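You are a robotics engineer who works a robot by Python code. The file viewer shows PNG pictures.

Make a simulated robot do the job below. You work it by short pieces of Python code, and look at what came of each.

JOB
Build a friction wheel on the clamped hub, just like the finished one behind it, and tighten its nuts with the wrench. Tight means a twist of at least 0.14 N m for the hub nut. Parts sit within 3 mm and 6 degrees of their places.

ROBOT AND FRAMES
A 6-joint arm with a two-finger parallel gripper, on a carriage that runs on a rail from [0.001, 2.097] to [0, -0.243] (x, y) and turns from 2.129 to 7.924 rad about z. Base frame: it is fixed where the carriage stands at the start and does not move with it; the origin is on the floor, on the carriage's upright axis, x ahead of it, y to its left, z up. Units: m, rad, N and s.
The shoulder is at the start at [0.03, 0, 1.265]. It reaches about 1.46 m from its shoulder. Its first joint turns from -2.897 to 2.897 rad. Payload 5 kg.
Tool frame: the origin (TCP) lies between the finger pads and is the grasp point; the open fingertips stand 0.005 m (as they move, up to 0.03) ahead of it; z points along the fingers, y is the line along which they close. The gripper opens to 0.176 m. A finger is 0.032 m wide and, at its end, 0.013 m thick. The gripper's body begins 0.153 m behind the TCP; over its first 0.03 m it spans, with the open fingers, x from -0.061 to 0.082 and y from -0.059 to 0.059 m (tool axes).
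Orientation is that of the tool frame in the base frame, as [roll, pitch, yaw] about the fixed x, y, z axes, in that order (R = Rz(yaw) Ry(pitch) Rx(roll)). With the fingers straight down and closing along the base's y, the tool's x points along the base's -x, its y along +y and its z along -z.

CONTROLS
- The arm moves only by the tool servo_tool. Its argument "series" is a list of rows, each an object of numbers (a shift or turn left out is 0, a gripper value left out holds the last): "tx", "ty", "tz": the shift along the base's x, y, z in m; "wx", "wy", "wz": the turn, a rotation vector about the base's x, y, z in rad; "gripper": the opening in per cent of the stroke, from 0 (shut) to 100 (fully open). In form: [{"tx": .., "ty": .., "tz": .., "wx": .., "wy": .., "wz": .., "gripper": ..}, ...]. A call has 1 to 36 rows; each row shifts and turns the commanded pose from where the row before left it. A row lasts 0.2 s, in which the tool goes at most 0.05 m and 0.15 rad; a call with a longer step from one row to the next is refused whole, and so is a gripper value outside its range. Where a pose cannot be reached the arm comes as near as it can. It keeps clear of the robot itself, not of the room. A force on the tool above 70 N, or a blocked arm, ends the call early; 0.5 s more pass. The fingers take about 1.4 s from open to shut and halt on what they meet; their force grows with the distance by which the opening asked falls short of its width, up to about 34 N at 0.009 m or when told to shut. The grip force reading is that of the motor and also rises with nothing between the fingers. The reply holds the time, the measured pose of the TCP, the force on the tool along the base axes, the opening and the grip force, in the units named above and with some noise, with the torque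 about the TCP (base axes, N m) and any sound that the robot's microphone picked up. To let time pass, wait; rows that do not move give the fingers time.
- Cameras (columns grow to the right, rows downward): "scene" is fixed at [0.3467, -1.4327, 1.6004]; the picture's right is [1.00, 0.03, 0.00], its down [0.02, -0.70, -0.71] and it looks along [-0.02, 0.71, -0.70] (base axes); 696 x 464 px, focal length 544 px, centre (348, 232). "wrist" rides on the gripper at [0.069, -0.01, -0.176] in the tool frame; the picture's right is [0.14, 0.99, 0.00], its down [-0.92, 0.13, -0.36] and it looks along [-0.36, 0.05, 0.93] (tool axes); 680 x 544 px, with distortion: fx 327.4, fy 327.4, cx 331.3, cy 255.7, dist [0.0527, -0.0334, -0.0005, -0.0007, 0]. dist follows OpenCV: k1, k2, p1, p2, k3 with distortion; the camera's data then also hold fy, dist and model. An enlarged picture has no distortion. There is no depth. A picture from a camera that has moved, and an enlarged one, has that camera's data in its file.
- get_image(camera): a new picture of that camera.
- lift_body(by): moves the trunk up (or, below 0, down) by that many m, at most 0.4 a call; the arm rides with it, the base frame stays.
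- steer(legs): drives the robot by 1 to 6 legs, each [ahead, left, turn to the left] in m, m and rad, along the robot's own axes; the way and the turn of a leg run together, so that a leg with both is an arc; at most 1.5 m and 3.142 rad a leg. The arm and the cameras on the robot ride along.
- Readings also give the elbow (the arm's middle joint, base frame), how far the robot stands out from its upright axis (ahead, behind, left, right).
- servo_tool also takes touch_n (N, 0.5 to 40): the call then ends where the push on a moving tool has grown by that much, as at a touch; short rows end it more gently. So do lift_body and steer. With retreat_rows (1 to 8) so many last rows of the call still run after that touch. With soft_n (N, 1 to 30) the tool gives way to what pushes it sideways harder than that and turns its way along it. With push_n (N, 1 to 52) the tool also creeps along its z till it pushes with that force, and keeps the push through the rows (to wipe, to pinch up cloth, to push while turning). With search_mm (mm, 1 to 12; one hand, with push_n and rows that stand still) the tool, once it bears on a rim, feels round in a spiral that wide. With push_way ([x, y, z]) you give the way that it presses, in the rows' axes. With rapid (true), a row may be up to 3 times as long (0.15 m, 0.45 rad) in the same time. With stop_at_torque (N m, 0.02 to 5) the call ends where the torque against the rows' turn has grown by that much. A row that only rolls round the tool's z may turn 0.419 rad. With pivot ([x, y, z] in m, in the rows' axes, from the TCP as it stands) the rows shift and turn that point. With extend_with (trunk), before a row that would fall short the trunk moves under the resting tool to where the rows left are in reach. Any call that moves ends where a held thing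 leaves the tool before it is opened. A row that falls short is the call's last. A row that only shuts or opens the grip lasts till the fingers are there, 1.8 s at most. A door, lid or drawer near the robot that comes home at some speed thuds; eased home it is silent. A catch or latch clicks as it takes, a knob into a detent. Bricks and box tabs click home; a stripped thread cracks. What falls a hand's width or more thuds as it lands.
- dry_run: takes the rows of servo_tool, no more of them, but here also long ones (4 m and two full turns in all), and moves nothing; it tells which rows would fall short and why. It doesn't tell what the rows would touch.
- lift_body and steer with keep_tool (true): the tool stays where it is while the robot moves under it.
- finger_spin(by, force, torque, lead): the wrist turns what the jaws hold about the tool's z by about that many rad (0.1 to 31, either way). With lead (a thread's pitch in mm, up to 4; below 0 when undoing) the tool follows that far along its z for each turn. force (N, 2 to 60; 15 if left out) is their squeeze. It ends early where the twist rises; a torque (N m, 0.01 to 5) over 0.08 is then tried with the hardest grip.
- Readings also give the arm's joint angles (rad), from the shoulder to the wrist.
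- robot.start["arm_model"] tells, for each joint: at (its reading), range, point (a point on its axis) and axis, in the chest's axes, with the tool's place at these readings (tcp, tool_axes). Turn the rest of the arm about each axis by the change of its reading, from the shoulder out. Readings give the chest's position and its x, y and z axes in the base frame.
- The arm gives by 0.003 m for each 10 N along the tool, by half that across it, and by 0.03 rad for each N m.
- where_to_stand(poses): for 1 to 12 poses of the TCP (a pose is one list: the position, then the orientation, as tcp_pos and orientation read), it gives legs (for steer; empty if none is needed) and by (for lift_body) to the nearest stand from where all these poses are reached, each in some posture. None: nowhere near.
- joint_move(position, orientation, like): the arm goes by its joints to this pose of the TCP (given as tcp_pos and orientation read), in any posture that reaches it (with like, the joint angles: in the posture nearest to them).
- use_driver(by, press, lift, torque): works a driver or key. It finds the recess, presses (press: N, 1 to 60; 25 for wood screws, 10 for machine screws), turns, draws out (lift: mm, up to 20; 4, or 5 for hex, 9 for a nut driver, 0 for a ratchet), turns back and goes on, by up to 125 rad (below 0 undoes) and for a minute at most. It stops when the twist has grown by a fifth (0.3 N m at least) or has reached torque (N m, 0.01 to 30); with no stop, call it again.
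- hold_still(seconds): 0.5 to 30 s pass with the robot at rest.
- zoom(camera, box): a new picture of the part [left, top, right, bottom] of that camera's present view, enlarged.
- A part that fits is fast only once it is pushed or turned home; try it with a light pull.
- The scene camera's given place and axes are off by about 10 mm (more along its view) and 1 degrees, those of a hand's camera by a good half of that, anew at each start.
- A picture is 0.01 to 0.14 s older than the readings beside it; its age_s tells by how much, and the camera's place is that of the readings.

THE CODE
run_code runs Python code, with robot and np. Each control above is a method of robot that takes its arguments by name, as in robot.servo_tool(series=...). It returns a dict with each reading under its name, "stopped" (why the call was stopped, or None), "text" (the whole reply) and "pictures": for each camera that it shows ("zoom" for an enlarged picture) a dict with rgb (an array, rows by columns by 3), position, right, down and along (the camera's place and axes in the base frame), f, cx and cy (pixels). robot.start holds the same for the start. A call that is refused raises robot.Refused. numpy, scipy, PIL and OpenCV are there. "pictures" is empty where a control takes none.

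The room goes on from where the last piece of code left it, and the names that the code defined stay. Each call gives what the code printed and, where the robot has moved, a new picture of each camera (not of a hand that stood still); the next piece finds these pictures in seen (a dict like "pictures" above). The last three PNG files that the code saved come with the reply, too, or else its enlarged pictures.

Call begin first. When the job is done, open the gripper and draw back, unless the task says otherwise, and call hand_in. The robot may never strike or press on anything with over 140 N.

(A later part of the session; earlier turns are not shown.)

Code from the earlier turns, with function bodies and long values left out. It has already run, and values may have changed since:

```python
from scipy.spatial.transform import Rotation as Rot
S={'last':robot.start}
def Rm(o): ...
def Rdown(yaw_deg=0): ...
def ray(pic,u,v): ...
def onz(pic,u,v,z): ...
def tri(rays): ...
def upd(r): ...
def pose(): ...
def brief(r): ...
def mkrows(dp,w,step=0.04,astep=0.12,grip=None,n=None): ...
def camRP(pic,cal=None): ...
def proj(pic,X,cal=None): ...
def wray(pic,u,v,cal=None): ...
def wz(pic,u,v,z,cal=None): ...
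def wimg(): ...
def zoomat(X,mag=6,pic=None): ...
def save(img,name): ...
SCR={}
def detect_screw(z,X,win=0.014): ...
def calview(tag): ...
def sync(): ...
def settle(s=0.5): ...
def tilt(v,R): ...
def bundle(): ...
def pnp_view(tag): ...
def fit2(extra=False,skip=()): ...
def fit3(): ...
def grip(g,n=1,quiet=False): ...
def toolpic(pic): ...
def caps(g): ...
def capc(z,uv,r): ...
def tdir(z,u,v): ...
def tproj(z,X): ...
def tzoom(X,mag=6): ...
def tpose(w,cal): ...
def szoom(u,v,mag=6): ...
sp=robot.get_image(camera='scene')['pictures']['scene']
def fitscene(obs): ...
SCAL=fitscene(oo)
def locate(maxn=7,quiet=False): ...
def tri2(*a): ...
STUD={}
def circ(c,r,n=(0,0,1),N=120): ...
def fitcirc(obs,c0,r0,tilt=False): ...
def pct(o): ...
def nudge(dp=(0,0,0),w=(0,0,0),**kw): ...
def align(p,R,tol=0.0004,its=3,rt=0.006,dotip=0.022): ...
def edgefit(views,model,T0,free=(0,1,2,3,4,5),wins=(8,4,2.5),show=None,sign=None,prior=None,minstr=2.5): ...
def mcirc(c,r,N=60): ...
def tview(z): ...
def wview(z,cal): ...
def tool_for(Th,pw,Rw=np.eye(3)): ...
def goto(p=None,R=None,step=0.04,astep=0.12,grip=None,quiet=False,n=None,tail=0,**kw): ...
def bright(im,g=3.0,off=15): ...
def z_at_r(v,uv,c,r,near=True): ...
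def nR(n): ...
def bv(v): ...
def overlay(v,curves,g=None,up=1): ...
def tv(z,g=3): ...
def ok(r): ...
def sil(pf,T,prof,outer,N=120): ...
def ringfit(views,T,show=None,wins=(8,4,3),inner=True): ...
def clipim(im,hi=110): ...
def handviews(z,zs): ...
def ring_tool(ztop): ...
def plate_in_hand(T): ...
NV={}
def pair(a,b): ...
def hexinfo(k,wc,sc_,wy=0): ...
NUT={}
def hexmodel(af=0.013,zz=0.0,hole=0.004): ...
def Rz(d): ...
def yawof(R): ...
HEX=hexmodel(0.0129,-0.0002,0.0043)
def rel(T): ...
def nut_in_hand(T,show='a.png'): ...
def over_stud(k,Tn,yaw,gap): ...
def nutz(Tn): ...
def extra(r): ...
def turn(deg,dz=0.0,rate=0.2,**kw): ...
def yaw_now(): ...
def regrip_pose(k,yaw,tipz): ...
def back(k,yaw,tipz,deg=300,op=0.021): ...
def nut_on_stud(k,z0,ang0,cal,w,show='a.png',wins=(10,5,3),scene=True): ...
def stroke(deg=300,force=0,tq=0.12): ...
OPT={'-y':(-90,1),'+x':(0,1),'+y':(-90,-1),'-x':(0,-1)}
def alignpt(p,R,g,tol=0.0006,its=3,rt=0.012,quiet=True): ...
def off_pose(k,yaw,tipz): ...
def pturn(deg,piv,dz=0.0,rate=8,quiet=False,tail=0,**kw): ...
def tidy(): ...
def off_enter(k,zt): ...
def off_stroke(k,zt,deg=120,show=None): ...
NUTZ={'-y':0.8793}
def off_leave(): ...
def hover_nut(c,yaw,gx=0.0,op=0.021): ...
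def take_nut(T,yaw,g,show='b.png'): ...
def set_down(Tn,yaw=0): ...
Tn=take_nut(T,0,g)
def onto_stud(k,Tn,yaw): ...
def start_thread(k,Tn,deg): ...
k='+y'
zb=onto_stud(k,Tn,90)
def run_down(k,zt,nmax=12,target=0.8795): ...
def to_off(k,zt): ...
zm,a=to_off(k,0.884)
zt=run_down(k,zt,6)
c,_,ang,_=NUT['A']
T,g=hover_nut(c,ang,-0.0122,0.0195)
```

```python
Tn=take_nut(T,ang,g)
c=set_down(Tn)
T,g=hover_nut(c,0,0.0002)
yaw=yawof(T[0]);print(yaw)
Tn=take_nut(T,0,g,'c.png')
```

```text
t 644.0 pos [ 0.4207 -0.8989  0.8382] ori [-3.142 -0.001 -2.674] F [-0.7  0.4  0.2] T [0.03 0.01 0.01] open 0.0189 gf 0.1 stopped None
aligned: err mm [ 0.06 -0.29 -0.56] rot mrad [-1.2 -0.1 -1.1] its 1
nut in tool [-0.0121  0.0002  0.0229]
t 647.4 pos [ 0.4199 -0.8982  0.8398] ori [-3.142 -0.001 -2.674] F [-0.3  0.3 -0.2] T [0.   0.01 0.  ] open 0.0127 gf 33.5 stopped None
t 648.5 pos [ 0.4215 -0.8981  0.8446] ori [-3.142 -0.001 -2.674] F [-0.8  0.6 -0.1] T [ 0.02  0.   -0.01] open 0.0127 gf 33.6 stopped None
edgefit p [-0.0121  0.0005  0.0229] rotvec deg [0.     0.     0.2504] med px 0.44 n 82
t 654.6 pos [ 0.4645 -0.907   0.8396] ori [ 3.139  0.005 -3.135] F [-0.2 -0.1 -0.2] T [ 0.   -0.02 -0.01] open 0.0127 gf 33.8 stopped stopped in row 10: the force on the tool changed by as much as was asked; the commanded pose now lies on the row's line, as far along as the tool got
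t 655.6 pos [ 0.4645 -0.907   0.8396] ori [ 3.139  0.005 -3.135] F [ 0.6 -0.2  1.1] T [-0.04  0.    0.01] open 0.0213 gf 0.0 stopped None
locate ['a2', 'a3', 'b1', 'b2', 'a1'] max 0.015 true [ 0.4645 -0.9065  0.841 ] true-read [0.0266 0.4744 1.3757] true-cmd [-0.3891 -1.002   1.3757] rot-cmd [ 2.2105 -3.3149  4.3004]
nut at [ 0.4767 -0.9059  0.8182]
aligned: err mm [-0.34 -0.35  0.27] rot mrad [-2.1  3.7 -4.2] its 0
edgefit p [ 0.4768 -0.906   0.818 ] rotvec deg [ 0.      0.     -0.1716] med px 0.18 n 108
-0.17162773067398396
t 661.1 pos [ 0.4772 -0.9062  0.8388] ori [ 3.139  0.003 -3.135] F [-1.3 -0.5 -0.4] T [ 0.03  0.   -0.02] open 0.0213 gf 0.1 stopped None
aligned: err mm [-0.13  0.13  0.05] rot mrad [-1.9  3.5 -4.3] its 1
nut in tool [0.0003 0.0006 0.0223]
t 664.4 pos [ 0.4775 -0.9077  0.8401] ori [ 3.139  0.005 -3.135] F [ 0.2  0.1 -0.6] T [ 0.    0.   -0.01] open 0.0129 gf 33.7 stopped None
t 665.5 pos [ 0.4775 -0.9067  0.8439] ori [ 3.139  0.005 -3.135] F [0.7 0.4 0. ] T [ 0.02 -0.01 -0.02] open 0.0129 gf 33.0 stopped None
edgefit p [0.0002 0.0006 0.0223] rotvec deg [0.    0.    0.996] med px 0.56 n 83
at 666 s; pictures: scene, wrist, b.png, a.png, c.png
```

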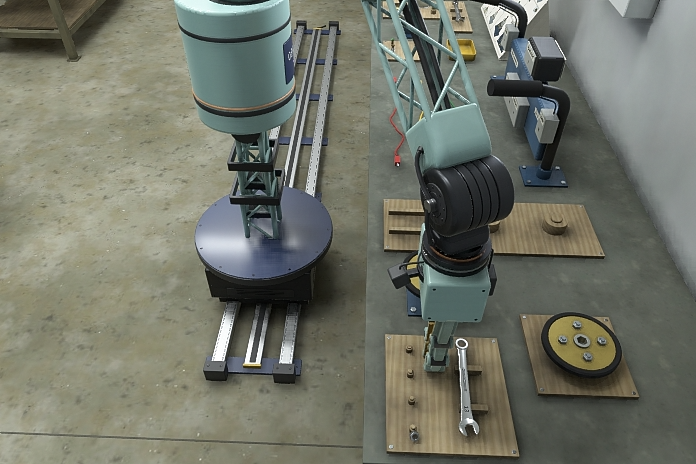

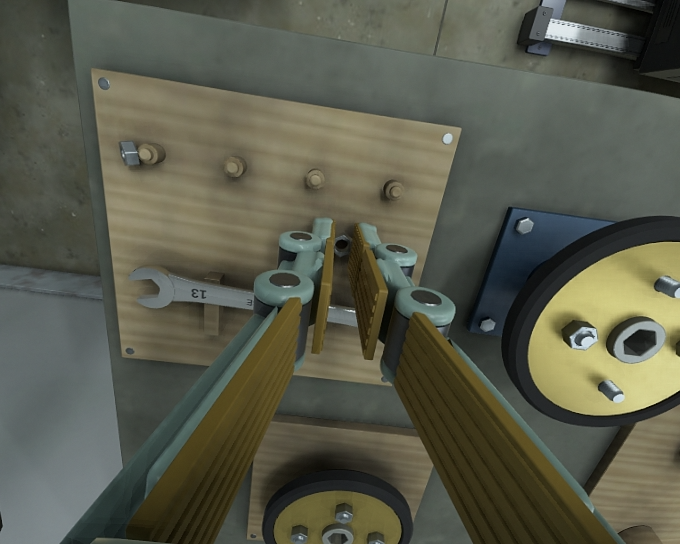

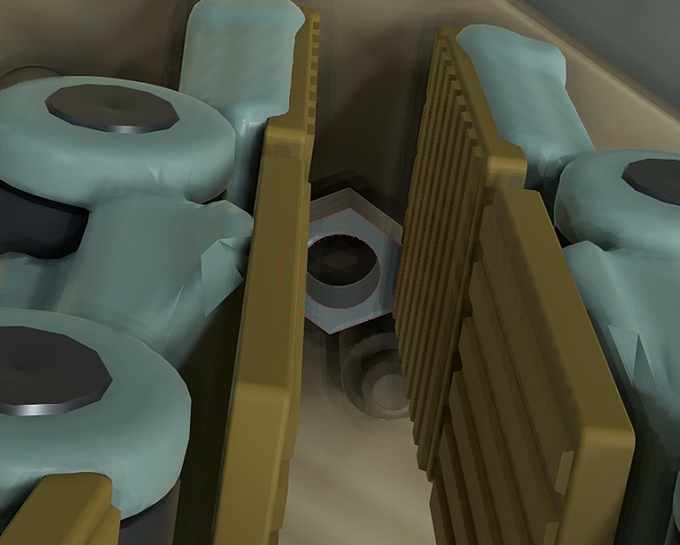

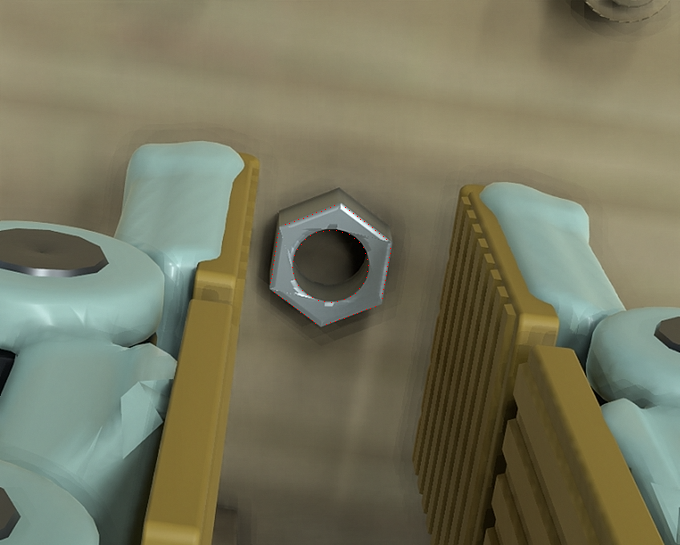

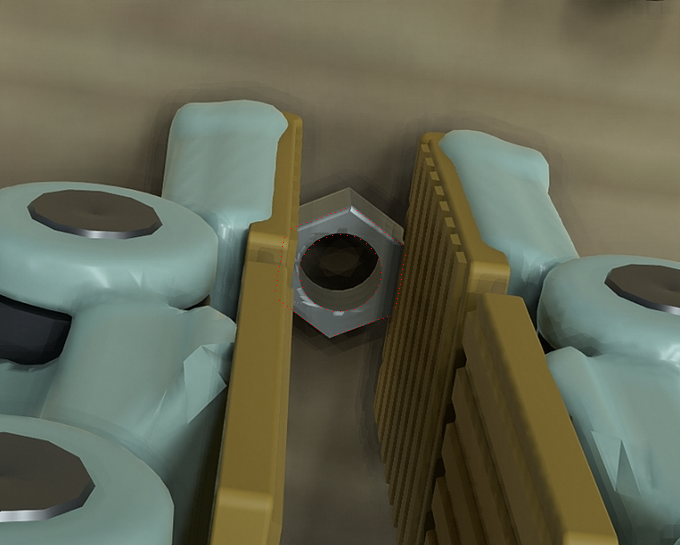

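```python
k='+x'
zb=onto_stud(k,Tn,100)
if zb<0.8792: zt=start_thread(k,Tn,280)
```

```text
aligned: err mm [-0.24  0.06 -0.26] rot mrad [ 0.5 -1.7 -2. ] its 1
t 677.4 pos [ 0.5208 -0.7527  0.9072] ori [ 3.14  -0.001 -1.396] F [0.1 0.5 0. ] T [-0.01 -0.01  0.01] open 0.0129 gf 33.2 stopped stopped in row 12: the force on the tool changed by as much as was asked; the commanded pose now lies on the row's line, as far along as the tool got
t 678.4 pos [ 0.5208 -0.7527  0.9072] ori [ 3.14  -0.001 -1.396] F [ 1.  -0.9  0.6] T [ 0.03 -0.02 -0.04] open 0.0129 gf 33.5 stopped None
locate ['a3', 'b2', 'c2', 'a2'] max 0.019 true [ 0.5211 -0.7518  0.9073] true-read [0.2736 0.8662 0.0985] true-cmd [1.0458 0.3082 0.0985] rot-cmd [-0.3974  1.4409  2.0378]
nut bottom [ 0.5205 -0.7522  0.8782] stud [ 0.5205 -0.7525  0.8814]
edgefit p [0.0004 0.0005 0.0223] rotvec deg [ 0.      0.     -0.7545] med px 0.41 n 78
t 681.5 pos [ 0.521  -0.7537  0.9063] ori [ 3.139 -0.001  2.446] F [-0.1 -0.1  3.1] T [0.01 0.   0.01] open 0.0129 gf 33.8 stopped None
   | ["joints allow a turn about the tool's z of: [3.316, -2.618]"]
nut bottom [ 0.5207 -0.7524  0.8778]
t 685.2 pos [ 0.5205 -0.7534  0.9058] ori [3.139 0.005 0.004] F [-4.  -0.6  4.3] T [-0.04  0.04  0.  ] open 0.0129 gf 33.6 stopped None
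   | ["joints allow a turn about the tool's z of: [0.873, -5.061]"]
nut bottom [ 0.5204 -0.7524  0.8772]
t 687.4 pos [ 0.5205 -0.7534  0.9058] ori [3.139 0.006 0.002] F [-2.  -1.5 -0.3] T [-0.02  0.07 -0.02] open 0.0129 gf 32.8 stopped None
rise under pull mm 0.01321510261775849
edgefit p [-0.      0.      0.0223] rotvec deg [ 0.      0.     -1.4572] med px 0.26 n 71
at 688 s; pictures: scene, wrist, a.png, b.png
```

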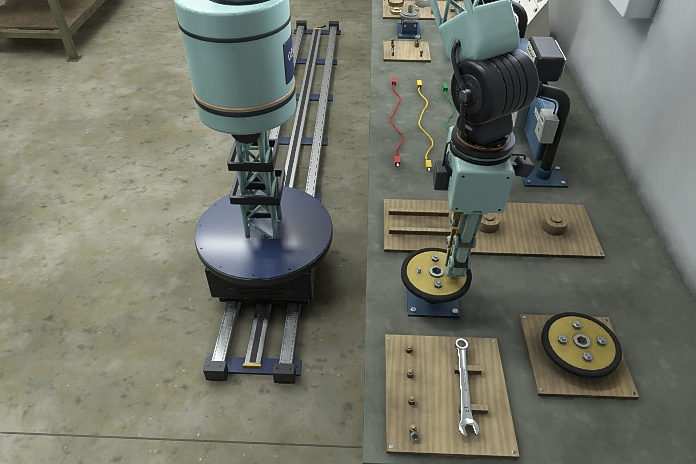

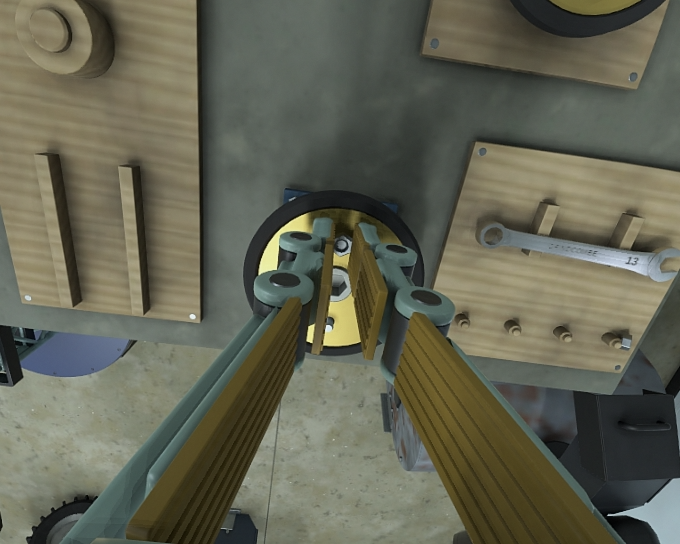

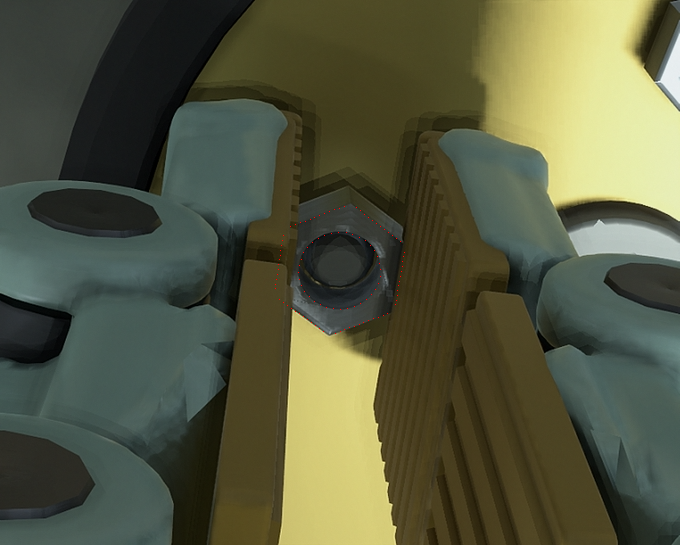

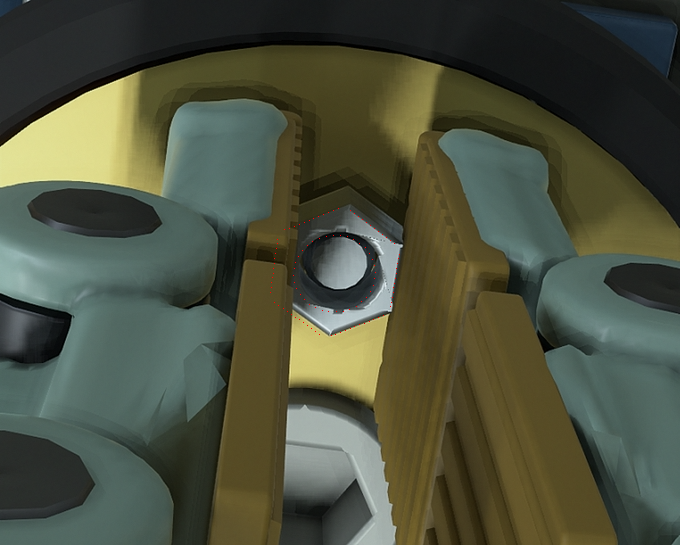

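```python
zm,a=to_off(k,0.8841)
zt=run_down(k,zm,12);NUTZ[k]=zt
```

```text
yaw -179.94816072965608 turn 239.94816072965608
t 693.7 pos [ 0.5223 -0.7518  0.9184] ori [ 3.141  0.001 -2.082] F [ 0.  -0.2  0.2] T [0.03 0.02 0.  ] open 0.0213 gf 0.0 stopped None
   | ["joints allow a turn about the tool's z of: [5.061, -0.873]"]
aligned: err mm [ 0.17 -0.37  0.11] rot mrad [ 7.3  0.  -3.5] its 2
t 700.6 pos [ 0.5256 -0.7439  0.9044] ori [-3.14   0.063 -2.091] F [0.4 0.5 0.2] T [-0.01  0.01  0.03] open 0.018 gf 0.1 stopped None
aligned: err mm [-0.03 -0.48  0.71] rot mrad [ 7.2  0.1 -3.5] its 0
edgefit p [ 0.5205 -0.7525  0.8846] rotvec deg [ 0.      0.     -0.1101] med px 0.24 n 106
+x nut top 0.8846 corner angle -0.1
t 706.1 pos [ 0.5241 -0.7606  0.9046] ori [-3.139  0.067  2.091] F [ 2.7 -2.9  0.9] T [-0.11 -0.02 -0.04] open 0.0131 gf 10.4 stopped None
aligned: err mm [ 0.48 -0.67  0.7 ] rot mrad [ 8.8  0.7 -0.3] its 0
edgefit p [ 0.5205 -0.7525  0.8842] rotvec deg [ 0.     0.    -0.467] med px 0.23 n 108
+x nut top 0.8842 corner angle -0.5
expected 0.88415
t 715.7 pos [ 0.5252 -0.7611  0.9035] ori [-3.14   0.067  2.094] F [1.7 2.  0.1] T [-0.26 -0.32  0.01] open 0.0131 gf 10.9 stopped None
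aligned: err mm [ 0.36 -0.39 -0.16] rot mrad [ 6.9  1.1 -0.2] its 0
edgefit p [ 0.5205 -0.7525  0.8838] rotvec deg [0.     0.     0.1272] med px 0.24 n 108
+x nut top 0.8838 corner angle 0.1
expected 0.88374
t 725.2 pos [ 0.5275 -0.7629  0.9053] ori [3.141 0.067 2.091] F [ 4.3 -0.6 -0.2] T [-0.05 -0.18 -0.01] open 0.0132 gf 10.2 stopped None
aligned: err mm [ 0.17 -0.26 -0.65] rot mrad [7.  0.6 1.3] its 0
edgefit p [ 0.5205 -0.7525  0.8834] rotvec deg [ 0.      0.     -0.0937] med px 0.24 n 108
+x nut top 0.8834 corner angle -0.1
expected 0.88332
t 734.5 pos [ 0.5249 -0.7622  0.9048] ori [-3.14   0.065  2.095] F [2.2 0.8 0.5] T [ 0.   -0.08  0.  ] open 0.013 gf 10.8 stopped None
aligned: err mm [ 0.65 -0.39 -0.6 ] rot mrad [ 5.2  0.4 -1.6] its 0
edgefit p [ 0.5205 -0.7525  0.8829] rotvec deg [ 0.      0.     -0.2734] med px 0.25 n 108
+x nut top 0.8829 corner angle -0.3
expected 0.8829
t 743.6 pos [ 0.5256 -0.7616  0.9047] ori [3.141 0.064 2.092] F [ 5.   2.1 -1. ] T [ 0.02 -0.15 -0.02] open 0.0134 gf 10.3 stopped None
aligned: err mm [-0.74  0.06 -0.23] rot mrad [3.2 3.3 2.1] its 1
edgefit p [ 0.5205 -0.7525  0.8824] rotvec deg [ 0.      0.     -0.0689] med px 0.24 n 107
+x nut top 0.8824 corner angle -0.1
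expected 0.88249
t 754.3 pos [ 0.5244 -0.7627  0.9032] ori [3.14  0.063 2.095] F [0.9 3.3 0.1] T [ 0.02 -0.06 -0.01] open 0.0131 gf 10.9 stopped None
aligned: err mm [ 0.08  0.1  -0.75] rot mrad [ 8.7  3.4 -0.5] its 0
edgefit p [ 0.5205 -0.7525  0.8821] rotvec deg [ 0.     0.    -0.176] med px 0.23 n 108
+x nut top 0.8821 corner angle -0.2
expected 0.88207
t 763.8 pos [ 0.5247 -0.7608  0.9022] ori [-3.139  0.064  2.095] F [1.5 2.7 1. ] T [ 0.1   0.   -0.04] open 0.0131 gf 10.9 stopped None
aligned: err mm [0.51 0.41 0.04] rot mrad [4.3 0.8 1.3] its 1
edgefit p [ 0.5205 -0.7525  0.8816] rotvec deg [ 0.      0.     -0.3053] med px 0.22 n 107
+x nut top 0.8816 corner angle -0.3
expected 0.88165
t 774.3 pos [ 0.5239 -0.7604  0.9035] ori [3.141 0.068 2.09 ] F [ 1.5  3.  -0.6] T [ 0.03 -0.1  -0.01] open 0.0134 gf 10.2 stopped None
aligned: err mm [ 0.17 -0.06  0.18] rot mrad [ 3.7  2.7 -0.8] its 2
edgefit p [ 0.5205 -0.7525  0.8812] rotvec deg [0.     0.     0.1941] med px 0.23 n 107
+x nut top 0.8812 corner angle 0.2
expected 0.88124
t 785.4 pos [ 0.5259 -0.7605  0.9015] ori [-3.14  0.07  2.09] F [3.8 2.3 0.4] T [ 0.07 -0.06 -0.06] open 0.0132 gf 10.2 stopped None
aligned: err mm [-0.25 -0.3   0.04] rot mrad [5.6 4.7 4. ] its 0
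edgefit p [ 0.5205 -0.7525  0.8808] rotvec deg [ 0.      0.     -0.3972] med px 0.23 n 107
+x nut top 0.8808 corner angle -0.4
expected 0.88082
t 794.9 pos [ 0.5257 -0.7617  0.9015] ori [3.137 0.075 2.09 ] F [ 3.7  1.9 -0.7] T [-0.03 -0.11 -0.05] open 0.0131 gf 10.8 stopped None
aligned: err mm [-0.52  0.09 -0.26] rot mrad [ 6.9 -0.7 -0.5] its 0
edgefit p [ 0.5205 -0.7525  0.8804] rotvec deg [ 0.     0.    -0.232] med px 0.25 n 108
+x nut top 0.8804 corner angle -0.2
expected 0.8804
t 804.2 pos [ 0.5255 -0.7615  0.902 ] ori [3.142 0.065 2.089] F [ 2.2  4.2 -1. ] T [ 0.07 -0.07 -0.05] open 0.013 gf 10.6 stopped None
aligned: err mm [-0.12 -0.23  0.31] rot mrad [ 1.9  1.5 -0.6] its 0
edgefit p [ 0.5205 -0.7525  0.88  ] rotvec deg [ 0.      0.     -0.2993] med px 0.22 n 106
+x nut top 0.88 corner angle -0.3
expected 0.87999
t 813.8 pos [ 0.5263 -0.7614  0.9015] ori [-3.14   0.055  2.091] F [3.7 2.7 1.3] T [ 0.34  0.2  -0.03] open 0.0131 gf 11.3 stopped None
aligned: err mm [-0.2  -0.1   0.43] rot mrad [4.4 0.2 0.6] its 0
edgefit p [ 0.5205 -0.7525  0.8795] rotvec deg [ 0.      0.     -0.3887] med px 0.27 n 108
+x nut top 0.8795 corner angle -0.4
expected 0.87957
at 820 s; pictures: scene, wrist, a.png
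```

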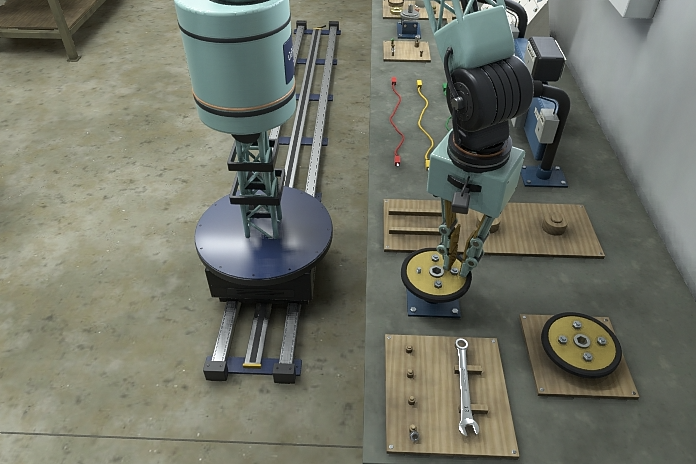

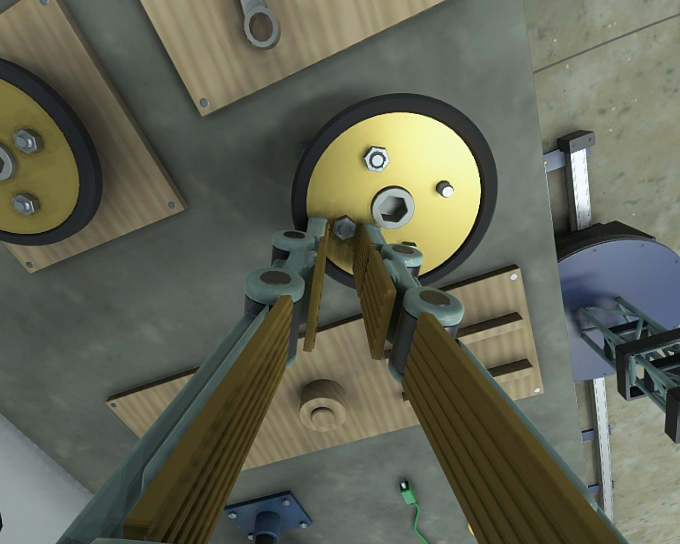

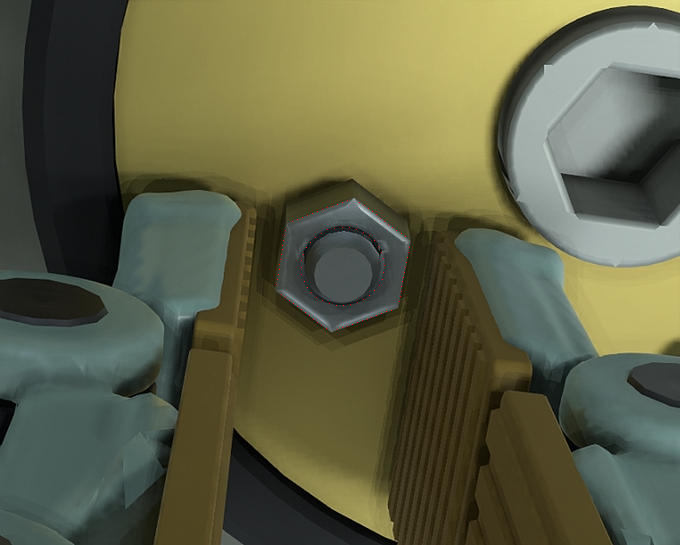

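```python
off_leave()
cD,nD,_,PD=NUT['D'];cen=cD-0.0033*nD
fl=(PD[2]+PD[3]-PD[5]-PD[0]);fl/=np.linalg.norm(fl);yawD=np.degrees(np.arctan2(-fl[0],fl[1]));print(fl,yawD,cen)
R=Rdown(yawD);g=np.array([0.009,0.0005,0.0214]);p=cen-R@g
goto([p[0],p[1],0.93],R,grip=pct(0.022),step=0.03,astep=0.14,quiet=True)
goto(p+[0,0,0.02],R,step=0.015,quiet=True)
cal,w=alignpt(p+[0,0,0.02],R,g,tol=0.0006,rt=0.007);tidy()
zD=zoomat(cen,6,w);zs=szoom(*proj(sp,cen,SCAL)[0],12)
ex=(PD[3]-PD[0]);ex-=nD*(ex@nD);ex/=np.linalg.norm(ex);RD=np.c_[ex,np.cross(nD,ex),nD]
TD=edgefit([wview(zD,cal),wview(zs,SCAL),wview(*NV['D'])],HEX,(RD,cD),wins=(6,3),show='a.png',minstr=4);print(TD)
```

```text
[0.959  0.2547 0.1243] -75.12517990341526 [ 0.4397 -1.0346  0.819 ]
aligned: err mm [ 1.88 -0.56  0.45] rot mrad [-1.5 -4.8 -0.8] its 3
edgefit p [ 0.4403 -1.0373  0.8211] rotvec deg [-2.1622  2.6742 -0.8837] med px 0.59 n 251
(array([[ 0.9407,  0.3073,  0.1435],
       [-0.0973,  0.6497, -0.7539],
       [-0.3249,  0.6953,  0.6411]]), array([ 0.4403, -1.0373,  0.8211]))
at 833 s; pictures: scene, wrist
```

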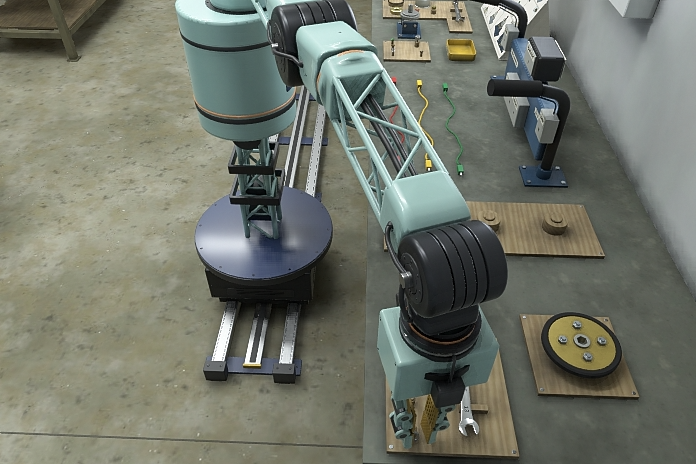

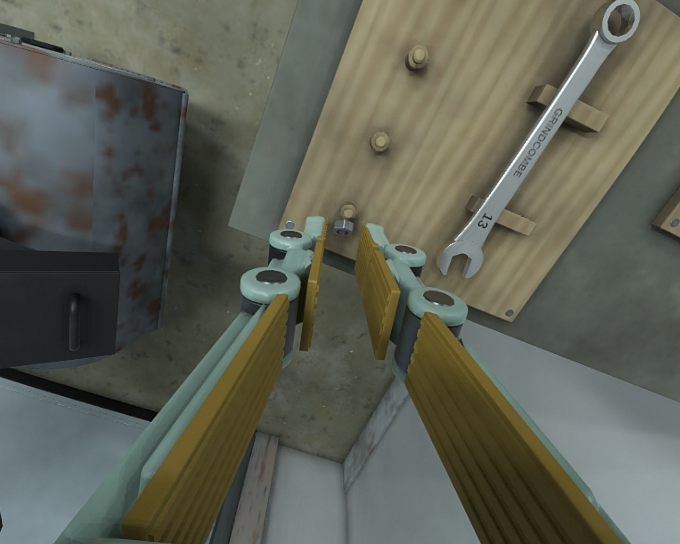

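```python
SCR['a4']=SCR['a1']+SCR['a3']-SCR['a2']
settle(0.5);cal,w=locate()
cal,w=alignpt(p+[0,0,0.02],R,g,tol=0.0006,rt=0.008);tidy()
zD=zoomat(cen,6,w);zs=szoom(*proj(sp,cen,SCAL)[0],12)
cur=[np.array([TD[1]+TD[0]@[0.0075*np.cos(t),0.0075*np.sin(t),zz] for t in np.arange(6)*np.pi/3]) for zz in (0,-0.0065)]
cur=[np.vstack([np.linspace(C[i],C[(i+1)%6],12) for i in range(6)]) for C in cur]
save(np.hstack([overlay((zD,cal),cur)[:464],overlay((zs,SCAL),cur)]),'a.png')
```

```text
locate ['a4'] max 0.001 true [ 0.4409 -1.0419  0.8602] true-read [-0.6459  1.8631  1.3252] true-cmd [1.1091 0.9201 0.2861] rot-cmd [2.0944 3.7654 1.5308]
aligned: err mm [ 0.33 -0.21 -0.  ] rot mrad [-2.5 -3.9 -0.7] its 2
at 836 s; pictures: scene, wrist, a.png
```

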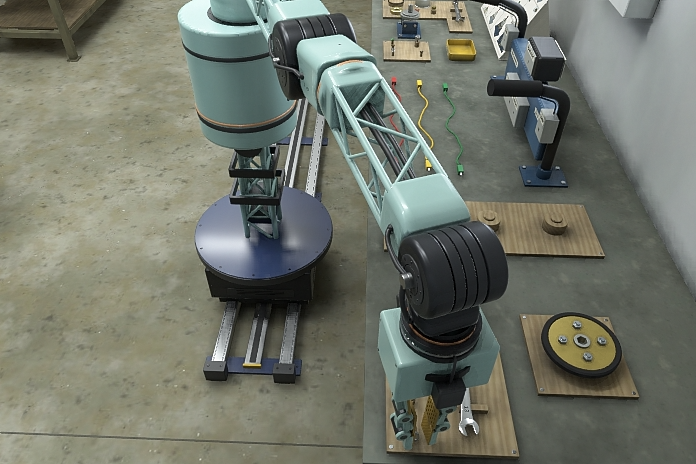

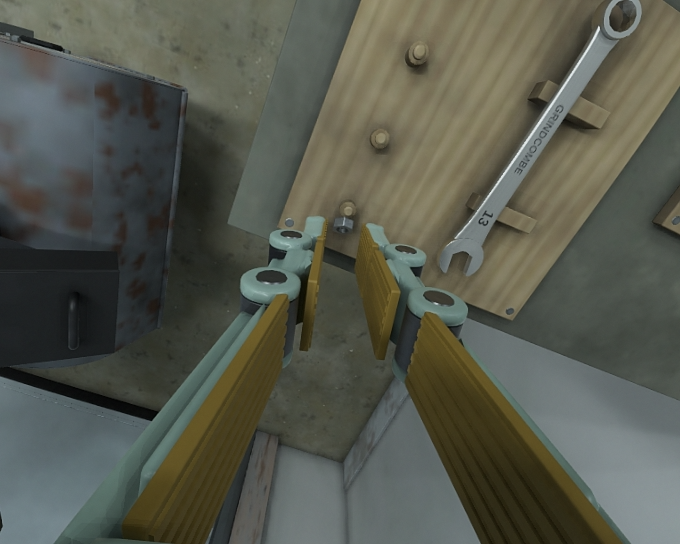

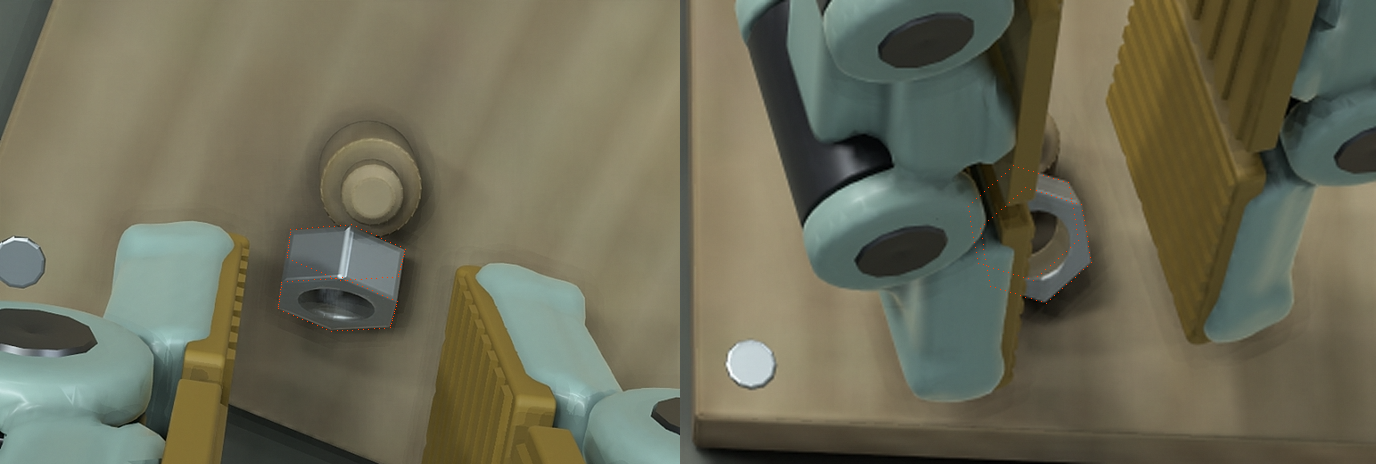

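```python
r=nudge([0,0,-0.0195],step=0.0015,touch_n=3);assert not r['stopped']
settle(0.6);cal,w=locate();print(S['tR'].T@(cen-S['tp']))
save(tzoom(g,6)['rgb'],'a.png')
r=grip(pct(0.017),1,True);r=grip(pct(0.008),3);r=settle(0.5);brief(r)
r=nudge([0.0005,-0.002,0.005],step=0.0015,tail=2)
save(tzoom(g,6)['rgb'],'b.png');save(szoom(*proj(sp,cen,SCAL)[0],12)['rgb'],'c.png')
```

```text
t 839.6 pos [ 0.4409 -1.0444  0.8396] ori [-3.141 -0.001  1.832] F [ 0.3  0.4 -0.6] T [ 0.04 -0.03  0.01] open 0.022 gf 0.1 stopped None
locate ['a4'] max 0.001 true [ 0.441  -1.0429  0.8406] true-read [0.0823 1.3873 0.8171] true-cmd [-0.2898  0.3173 -0.2647] rot-cmd [0.1717 3.9565 0.731 ]
[0.0084 0.001  0.0216]
t 843.2 pos [ 0.4421 -1.0442  0.8413] ori [-3.141  0.001  1.832] F [ 1.7 -0.5  1.9] T [ 0.   -0.01 -0.03] open 0.013 gf 16.0 stopped None
t 843.7 pos [ 0.442  -1.0442  0.8413] ori [-3.141  0.001  1.832] F [ 0.6 -1.   1.6] T [-0.03 -0.07 -0.01] open 0.013 gf 16.3 stopped None
t 845.0 pos [ 0.4411 -1.0451  0.844 ] ori [-3.141  0.001  1.832] F [ 0.2  0.3 -0.2] T [ 0.   -0.01 -0.02] open 0.013 gf 16.0 stopped None
at 845 s; pictures: scene, wrist, a.png, b.png, c.png
```

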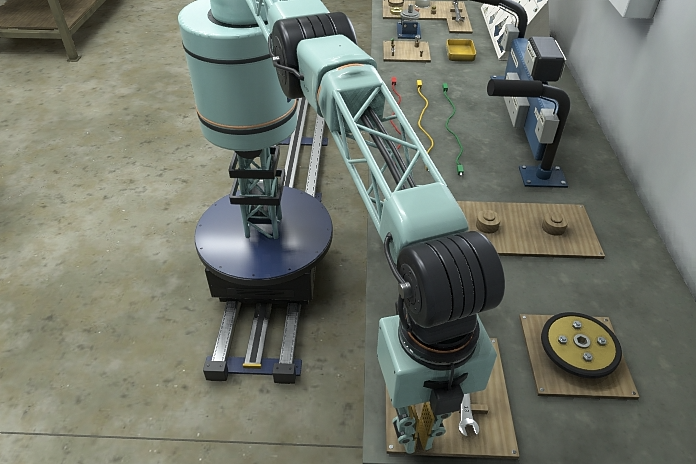

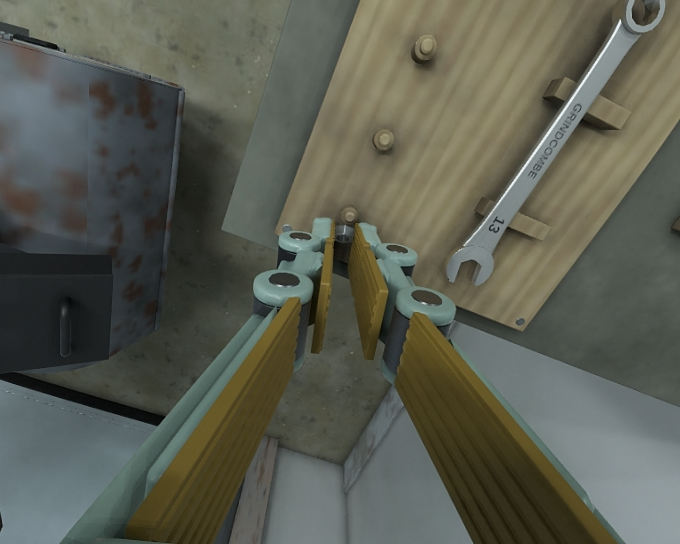

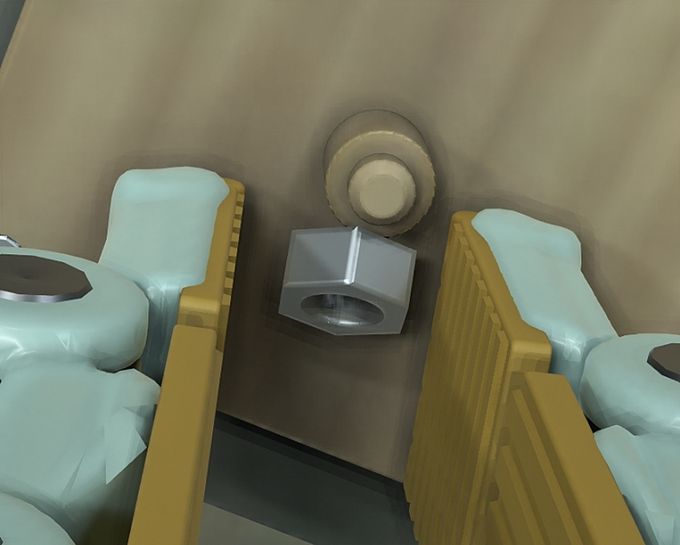

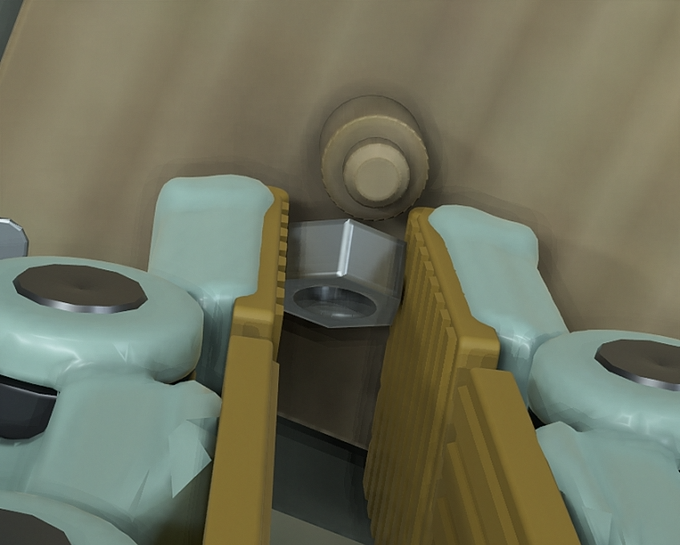

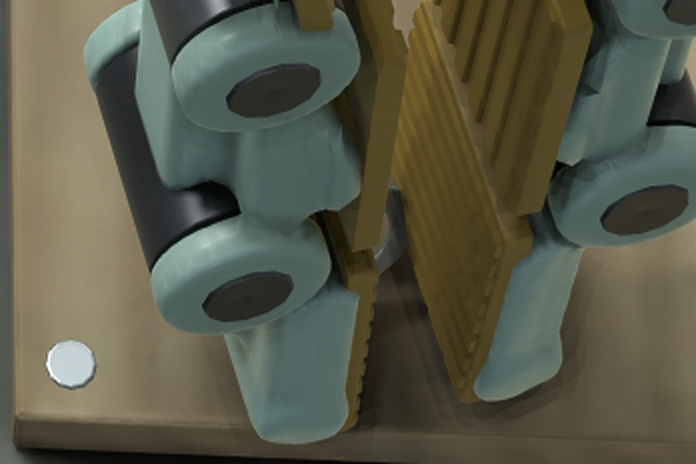

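```python
r=grip(0,2)
r=nudge([0,0,0.018],step=0.004,quiet=True);assert ok(r)
R=Rdown(-90)@Rot.from_euler('y',-12,degrees=True).as_matrix();g=np.array([0.0084,0.0005,0.0216])
p=np.array([0.478,-0.915,0.819])-R@g
r=goto(p+[0,0,0.022],R,step=0.012,astep=0.05,quiet=True);assert ok(r)
r=goto(p+[0,0,0.004],R,step=0.004,touch_n=3,quiet=True);assert ok(r)
r=nudge([0,0,-0.008],step=0.0007,touch_n=3)
save(tzoom(g,6)['rgb'],'a.png')
r=grip(pct(0.0175),4);settle(0.7);save(tzoom(g,6)['rgb'],'b.png')
r=grip(pct(0.024),2,True);nudge([0,0,0.016],step=0.004,quiet=True);settle(0.6);cal,w=locate();tidy()
zD=zoomat([0.478,-0.915,0.818],6,w);save(zD['rgb'],'c.png')
```

```text
t 846.0 pos [ 0.4412 -1.0451  0.844 ] ori [-3.141  0.001  1.832] F [ 0.6 -0.2 -0.3] T [-0.03 -0.01  0.  ] open 0.013 gf 33.6 stopped None
t 854.5 pos [ 0.4771 -0.9178  0.8414] ori [-3.14   0.208  1.575] F [-0.5  0.6  0.5] T [ 0.01 -0.01 -0.02] open 0.013 gf 33.7 stopped stopped in row 10: the force on the tool changed by as much as was asked; the commanded pose now lies on the row's line, as far along as the tool got
t 856.1 pos [ 0.4771 -0.9178  0.8414] ori [-3.14   0.208  1.575] F [0.  0.  0.4] T [-0.01 -0.02  0.01] open 0.017 gf 0.1 stopped None
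locate ['a2', 'a3', 'b1'] max 0.017 true [ 0.4767 -0.9175  0.8578] true-read [-1.1663  2.3769  1.0163] true-cmd [-0.7663  1.2025  0.4163] rot-cmd [1.1701 1.9219 2.0735]
at 860 s; pictures: scene, wrist, a.png, b.png, c.png
```

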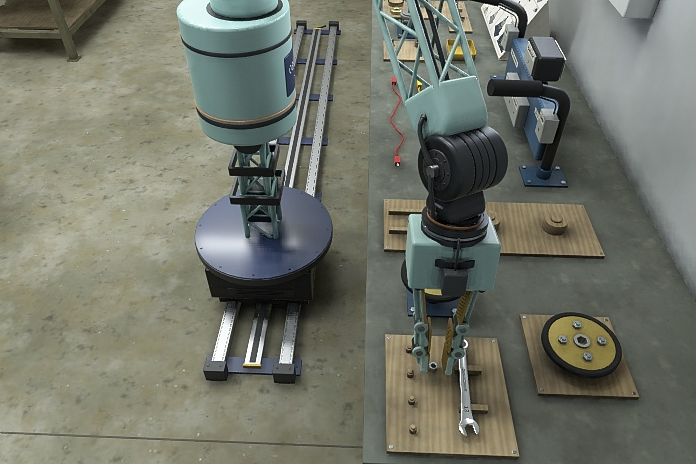

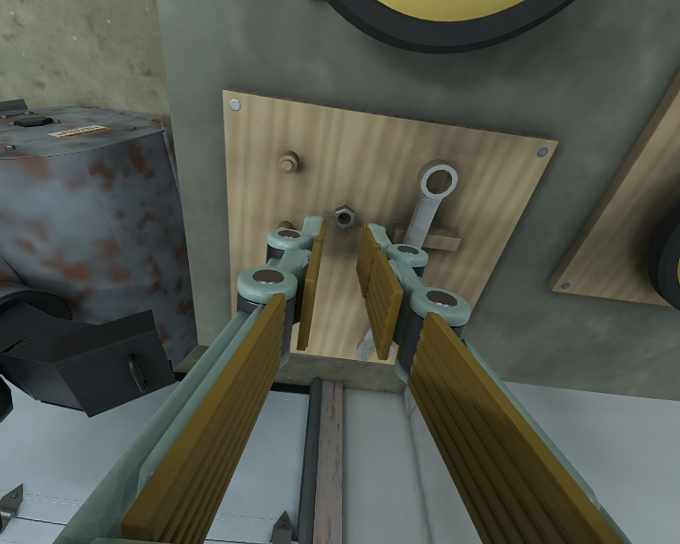

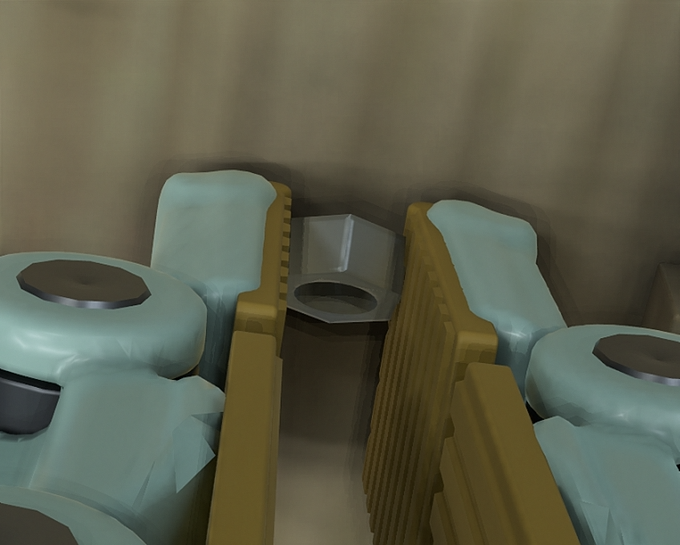

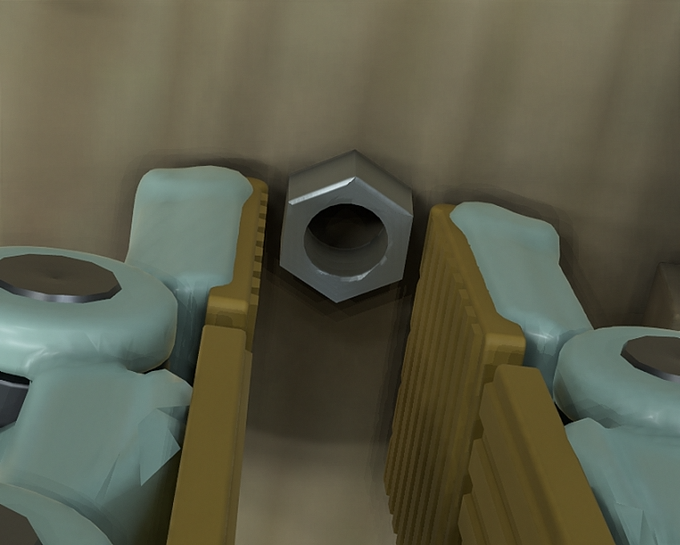

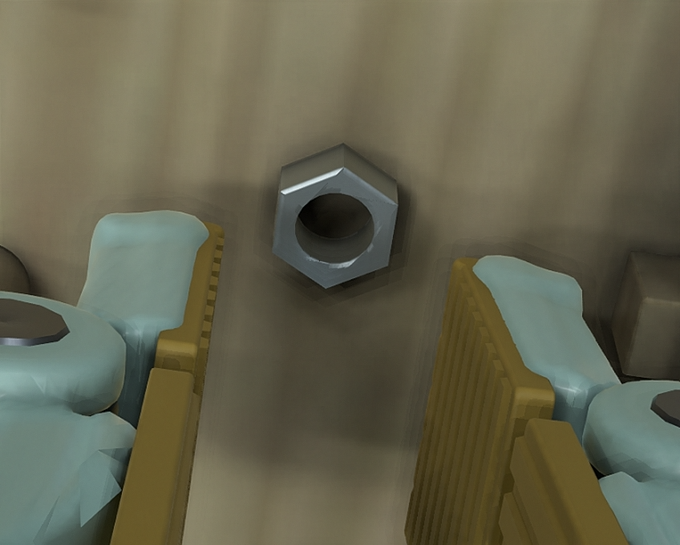

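```python
c=wz(zD,335,228,0.818,cal);print(c)
T=edgefit([wview(zD,cal)],HEX,(Rz(30),c),free=(0,1,5),wins=(8,4,3),minstr=4);ang=yawof(T[0])-60;print(ang)
nudge([0,0,0.01],quiet=True)
T,g=hover_nut(T[1],ang,0.0002)
Tn=take_nut(T,ang,g,'c.png')
k='-x'
zb=onto_stud(k,Tn,100)
if zb<0.8792: zt=start_thread(k,Tn,280)
```

```text
[ 0.4774 -0.9114  0.818 ]
edgefit p [ 0.4774 -0.9115  0.818 ] rotvec deg [0.    0.    1.271] med px 0.48 n 108
-28.728989340517572
aligned: err mm [-0.27 -0.22  0.07] rot mrad [ 1.2 -2.5 -3.1] its 0
edgefit p [ 0.4775 -0.9115  0.818 ] rotvec deg [0.     0.     0.0036] med px 0.28 n 108
t 866.7 pos [ 0.4788 -0.9132  0.8397] ori [-3.139 -0.003  2.643] F [-0.6  0.3  0.1] T [ 0.01  0.02 -0.01] open 0.0209 gf 0.0 stopped None
aligned: err mm [-0.4   0.25 -0.33] rot mrad [ 1.2 -2.6 -3.2] its 0
nut in tool [0.0007 0.0005 0.0226]
t 869.2 pos [ 0.4787 -0.9131  0.84  ] ori [-3.139 -0.003  2.643] F [-0.6 -0.3 -1.2] T [0.   0.01 0.  ] open 0.013 gf 33.7 stopped None
t 870.3 pos [ 0.4787 -0.9135  0.8439] ori [-3.139 -0.003  2.643] F [ 0.3  0.6 -0.8] T [ 0.01  0.03 -0.01] open 0.013 gf 33.7 stopped None
edgefit p [0.0007 0.0005 0.0226] rotvec deg [0.     0.     0.8837] med px 0.48 n 81
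aligned: err mm [ 0.22 -0.43  0.38] rot mrad [-1.9  2.1  0.9] its 1
t 884.0 pos [ 0.4559 -0.7508  0.9066] ori [-3.14  -0.001 -1.396] F [ 0.6  0.5 -0.3] T [0.   0.01 0.01] open 0.013 gf 33.4 stopped stopped in row 11: the force on the tool changed by as much as was asked; the commanded pose now lies on the row's line, as far along as the tool got
t 885.0 pos [ 0.4559 -0.7508  0.9066] ori [-3.14  -0.001 -1.396] F [-1.8  0.5 -0.1] T [-0.03  0.    0.  ] open 0.013 gf 33.7 stopped None
locate ['c1', 'a2', 'c2', 'a3', 'b2'] max 0.012 true [ 0.4571 -0.7513  0.9077] true-read [ 1.1747 -0.5149  1.1497] true-cmd [1.0734 0.6125 1.1497] rot-cmd [ 1.2285 -1.8753 -0.8746]
nut bottom [ 0.4568 -0.7521  0.8783] stud [ 0.4567 -0.7523  0.8814]
edgefit p [0.0009 0.0004 0.0226] rotvec deg [ 0.      0.     -0.7878] med px 0.73 n 74
t 888.2 pos [ 0.4569 -0.7528  0.9067] ori [-3.136  0.002  2.445] F [ 2.  -1.9  2.1] T [-0.05 -0.08  0.03] open 0.013 gf 33.7 stopped None
   | ["joints allow a turn about the tool's z of: [3.316, -2.618]"]
nut bottom [ 0.4568 -0.7524  0.8777]
t 891.9 pos [ 0.4552 -0.7536  0.9052] ori [ 3.142 -0.003  0.004] F [-0.7 -0.9  2.8] T [ 0.   -0.04  0.02] open 0.013 gf 34.1 stopped None
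   | ["joints allow a turn about the tool's z of: [0.873, -5.061]"]
nut bottom [ 0.4567 -0.7522  0.8771]
t 894.1 pos [ 0.4552 -0.7537  0.9052] ori [ 3.142 -0.003  0.004] F [-0.6 -0.1 -2.9] T [ 0.01 -0.01 -0.03] open 0.013 gf 33.8 stopped None
rise under pull mm 0.03439287035800209
edgefit p [0.0004 0.     0.0226] rotvec deg [ 0.      0.     -1.7493] med px 0.29 n 65
at 894 s; pictures: scene, wrist, c.png, a.png, b.png
```

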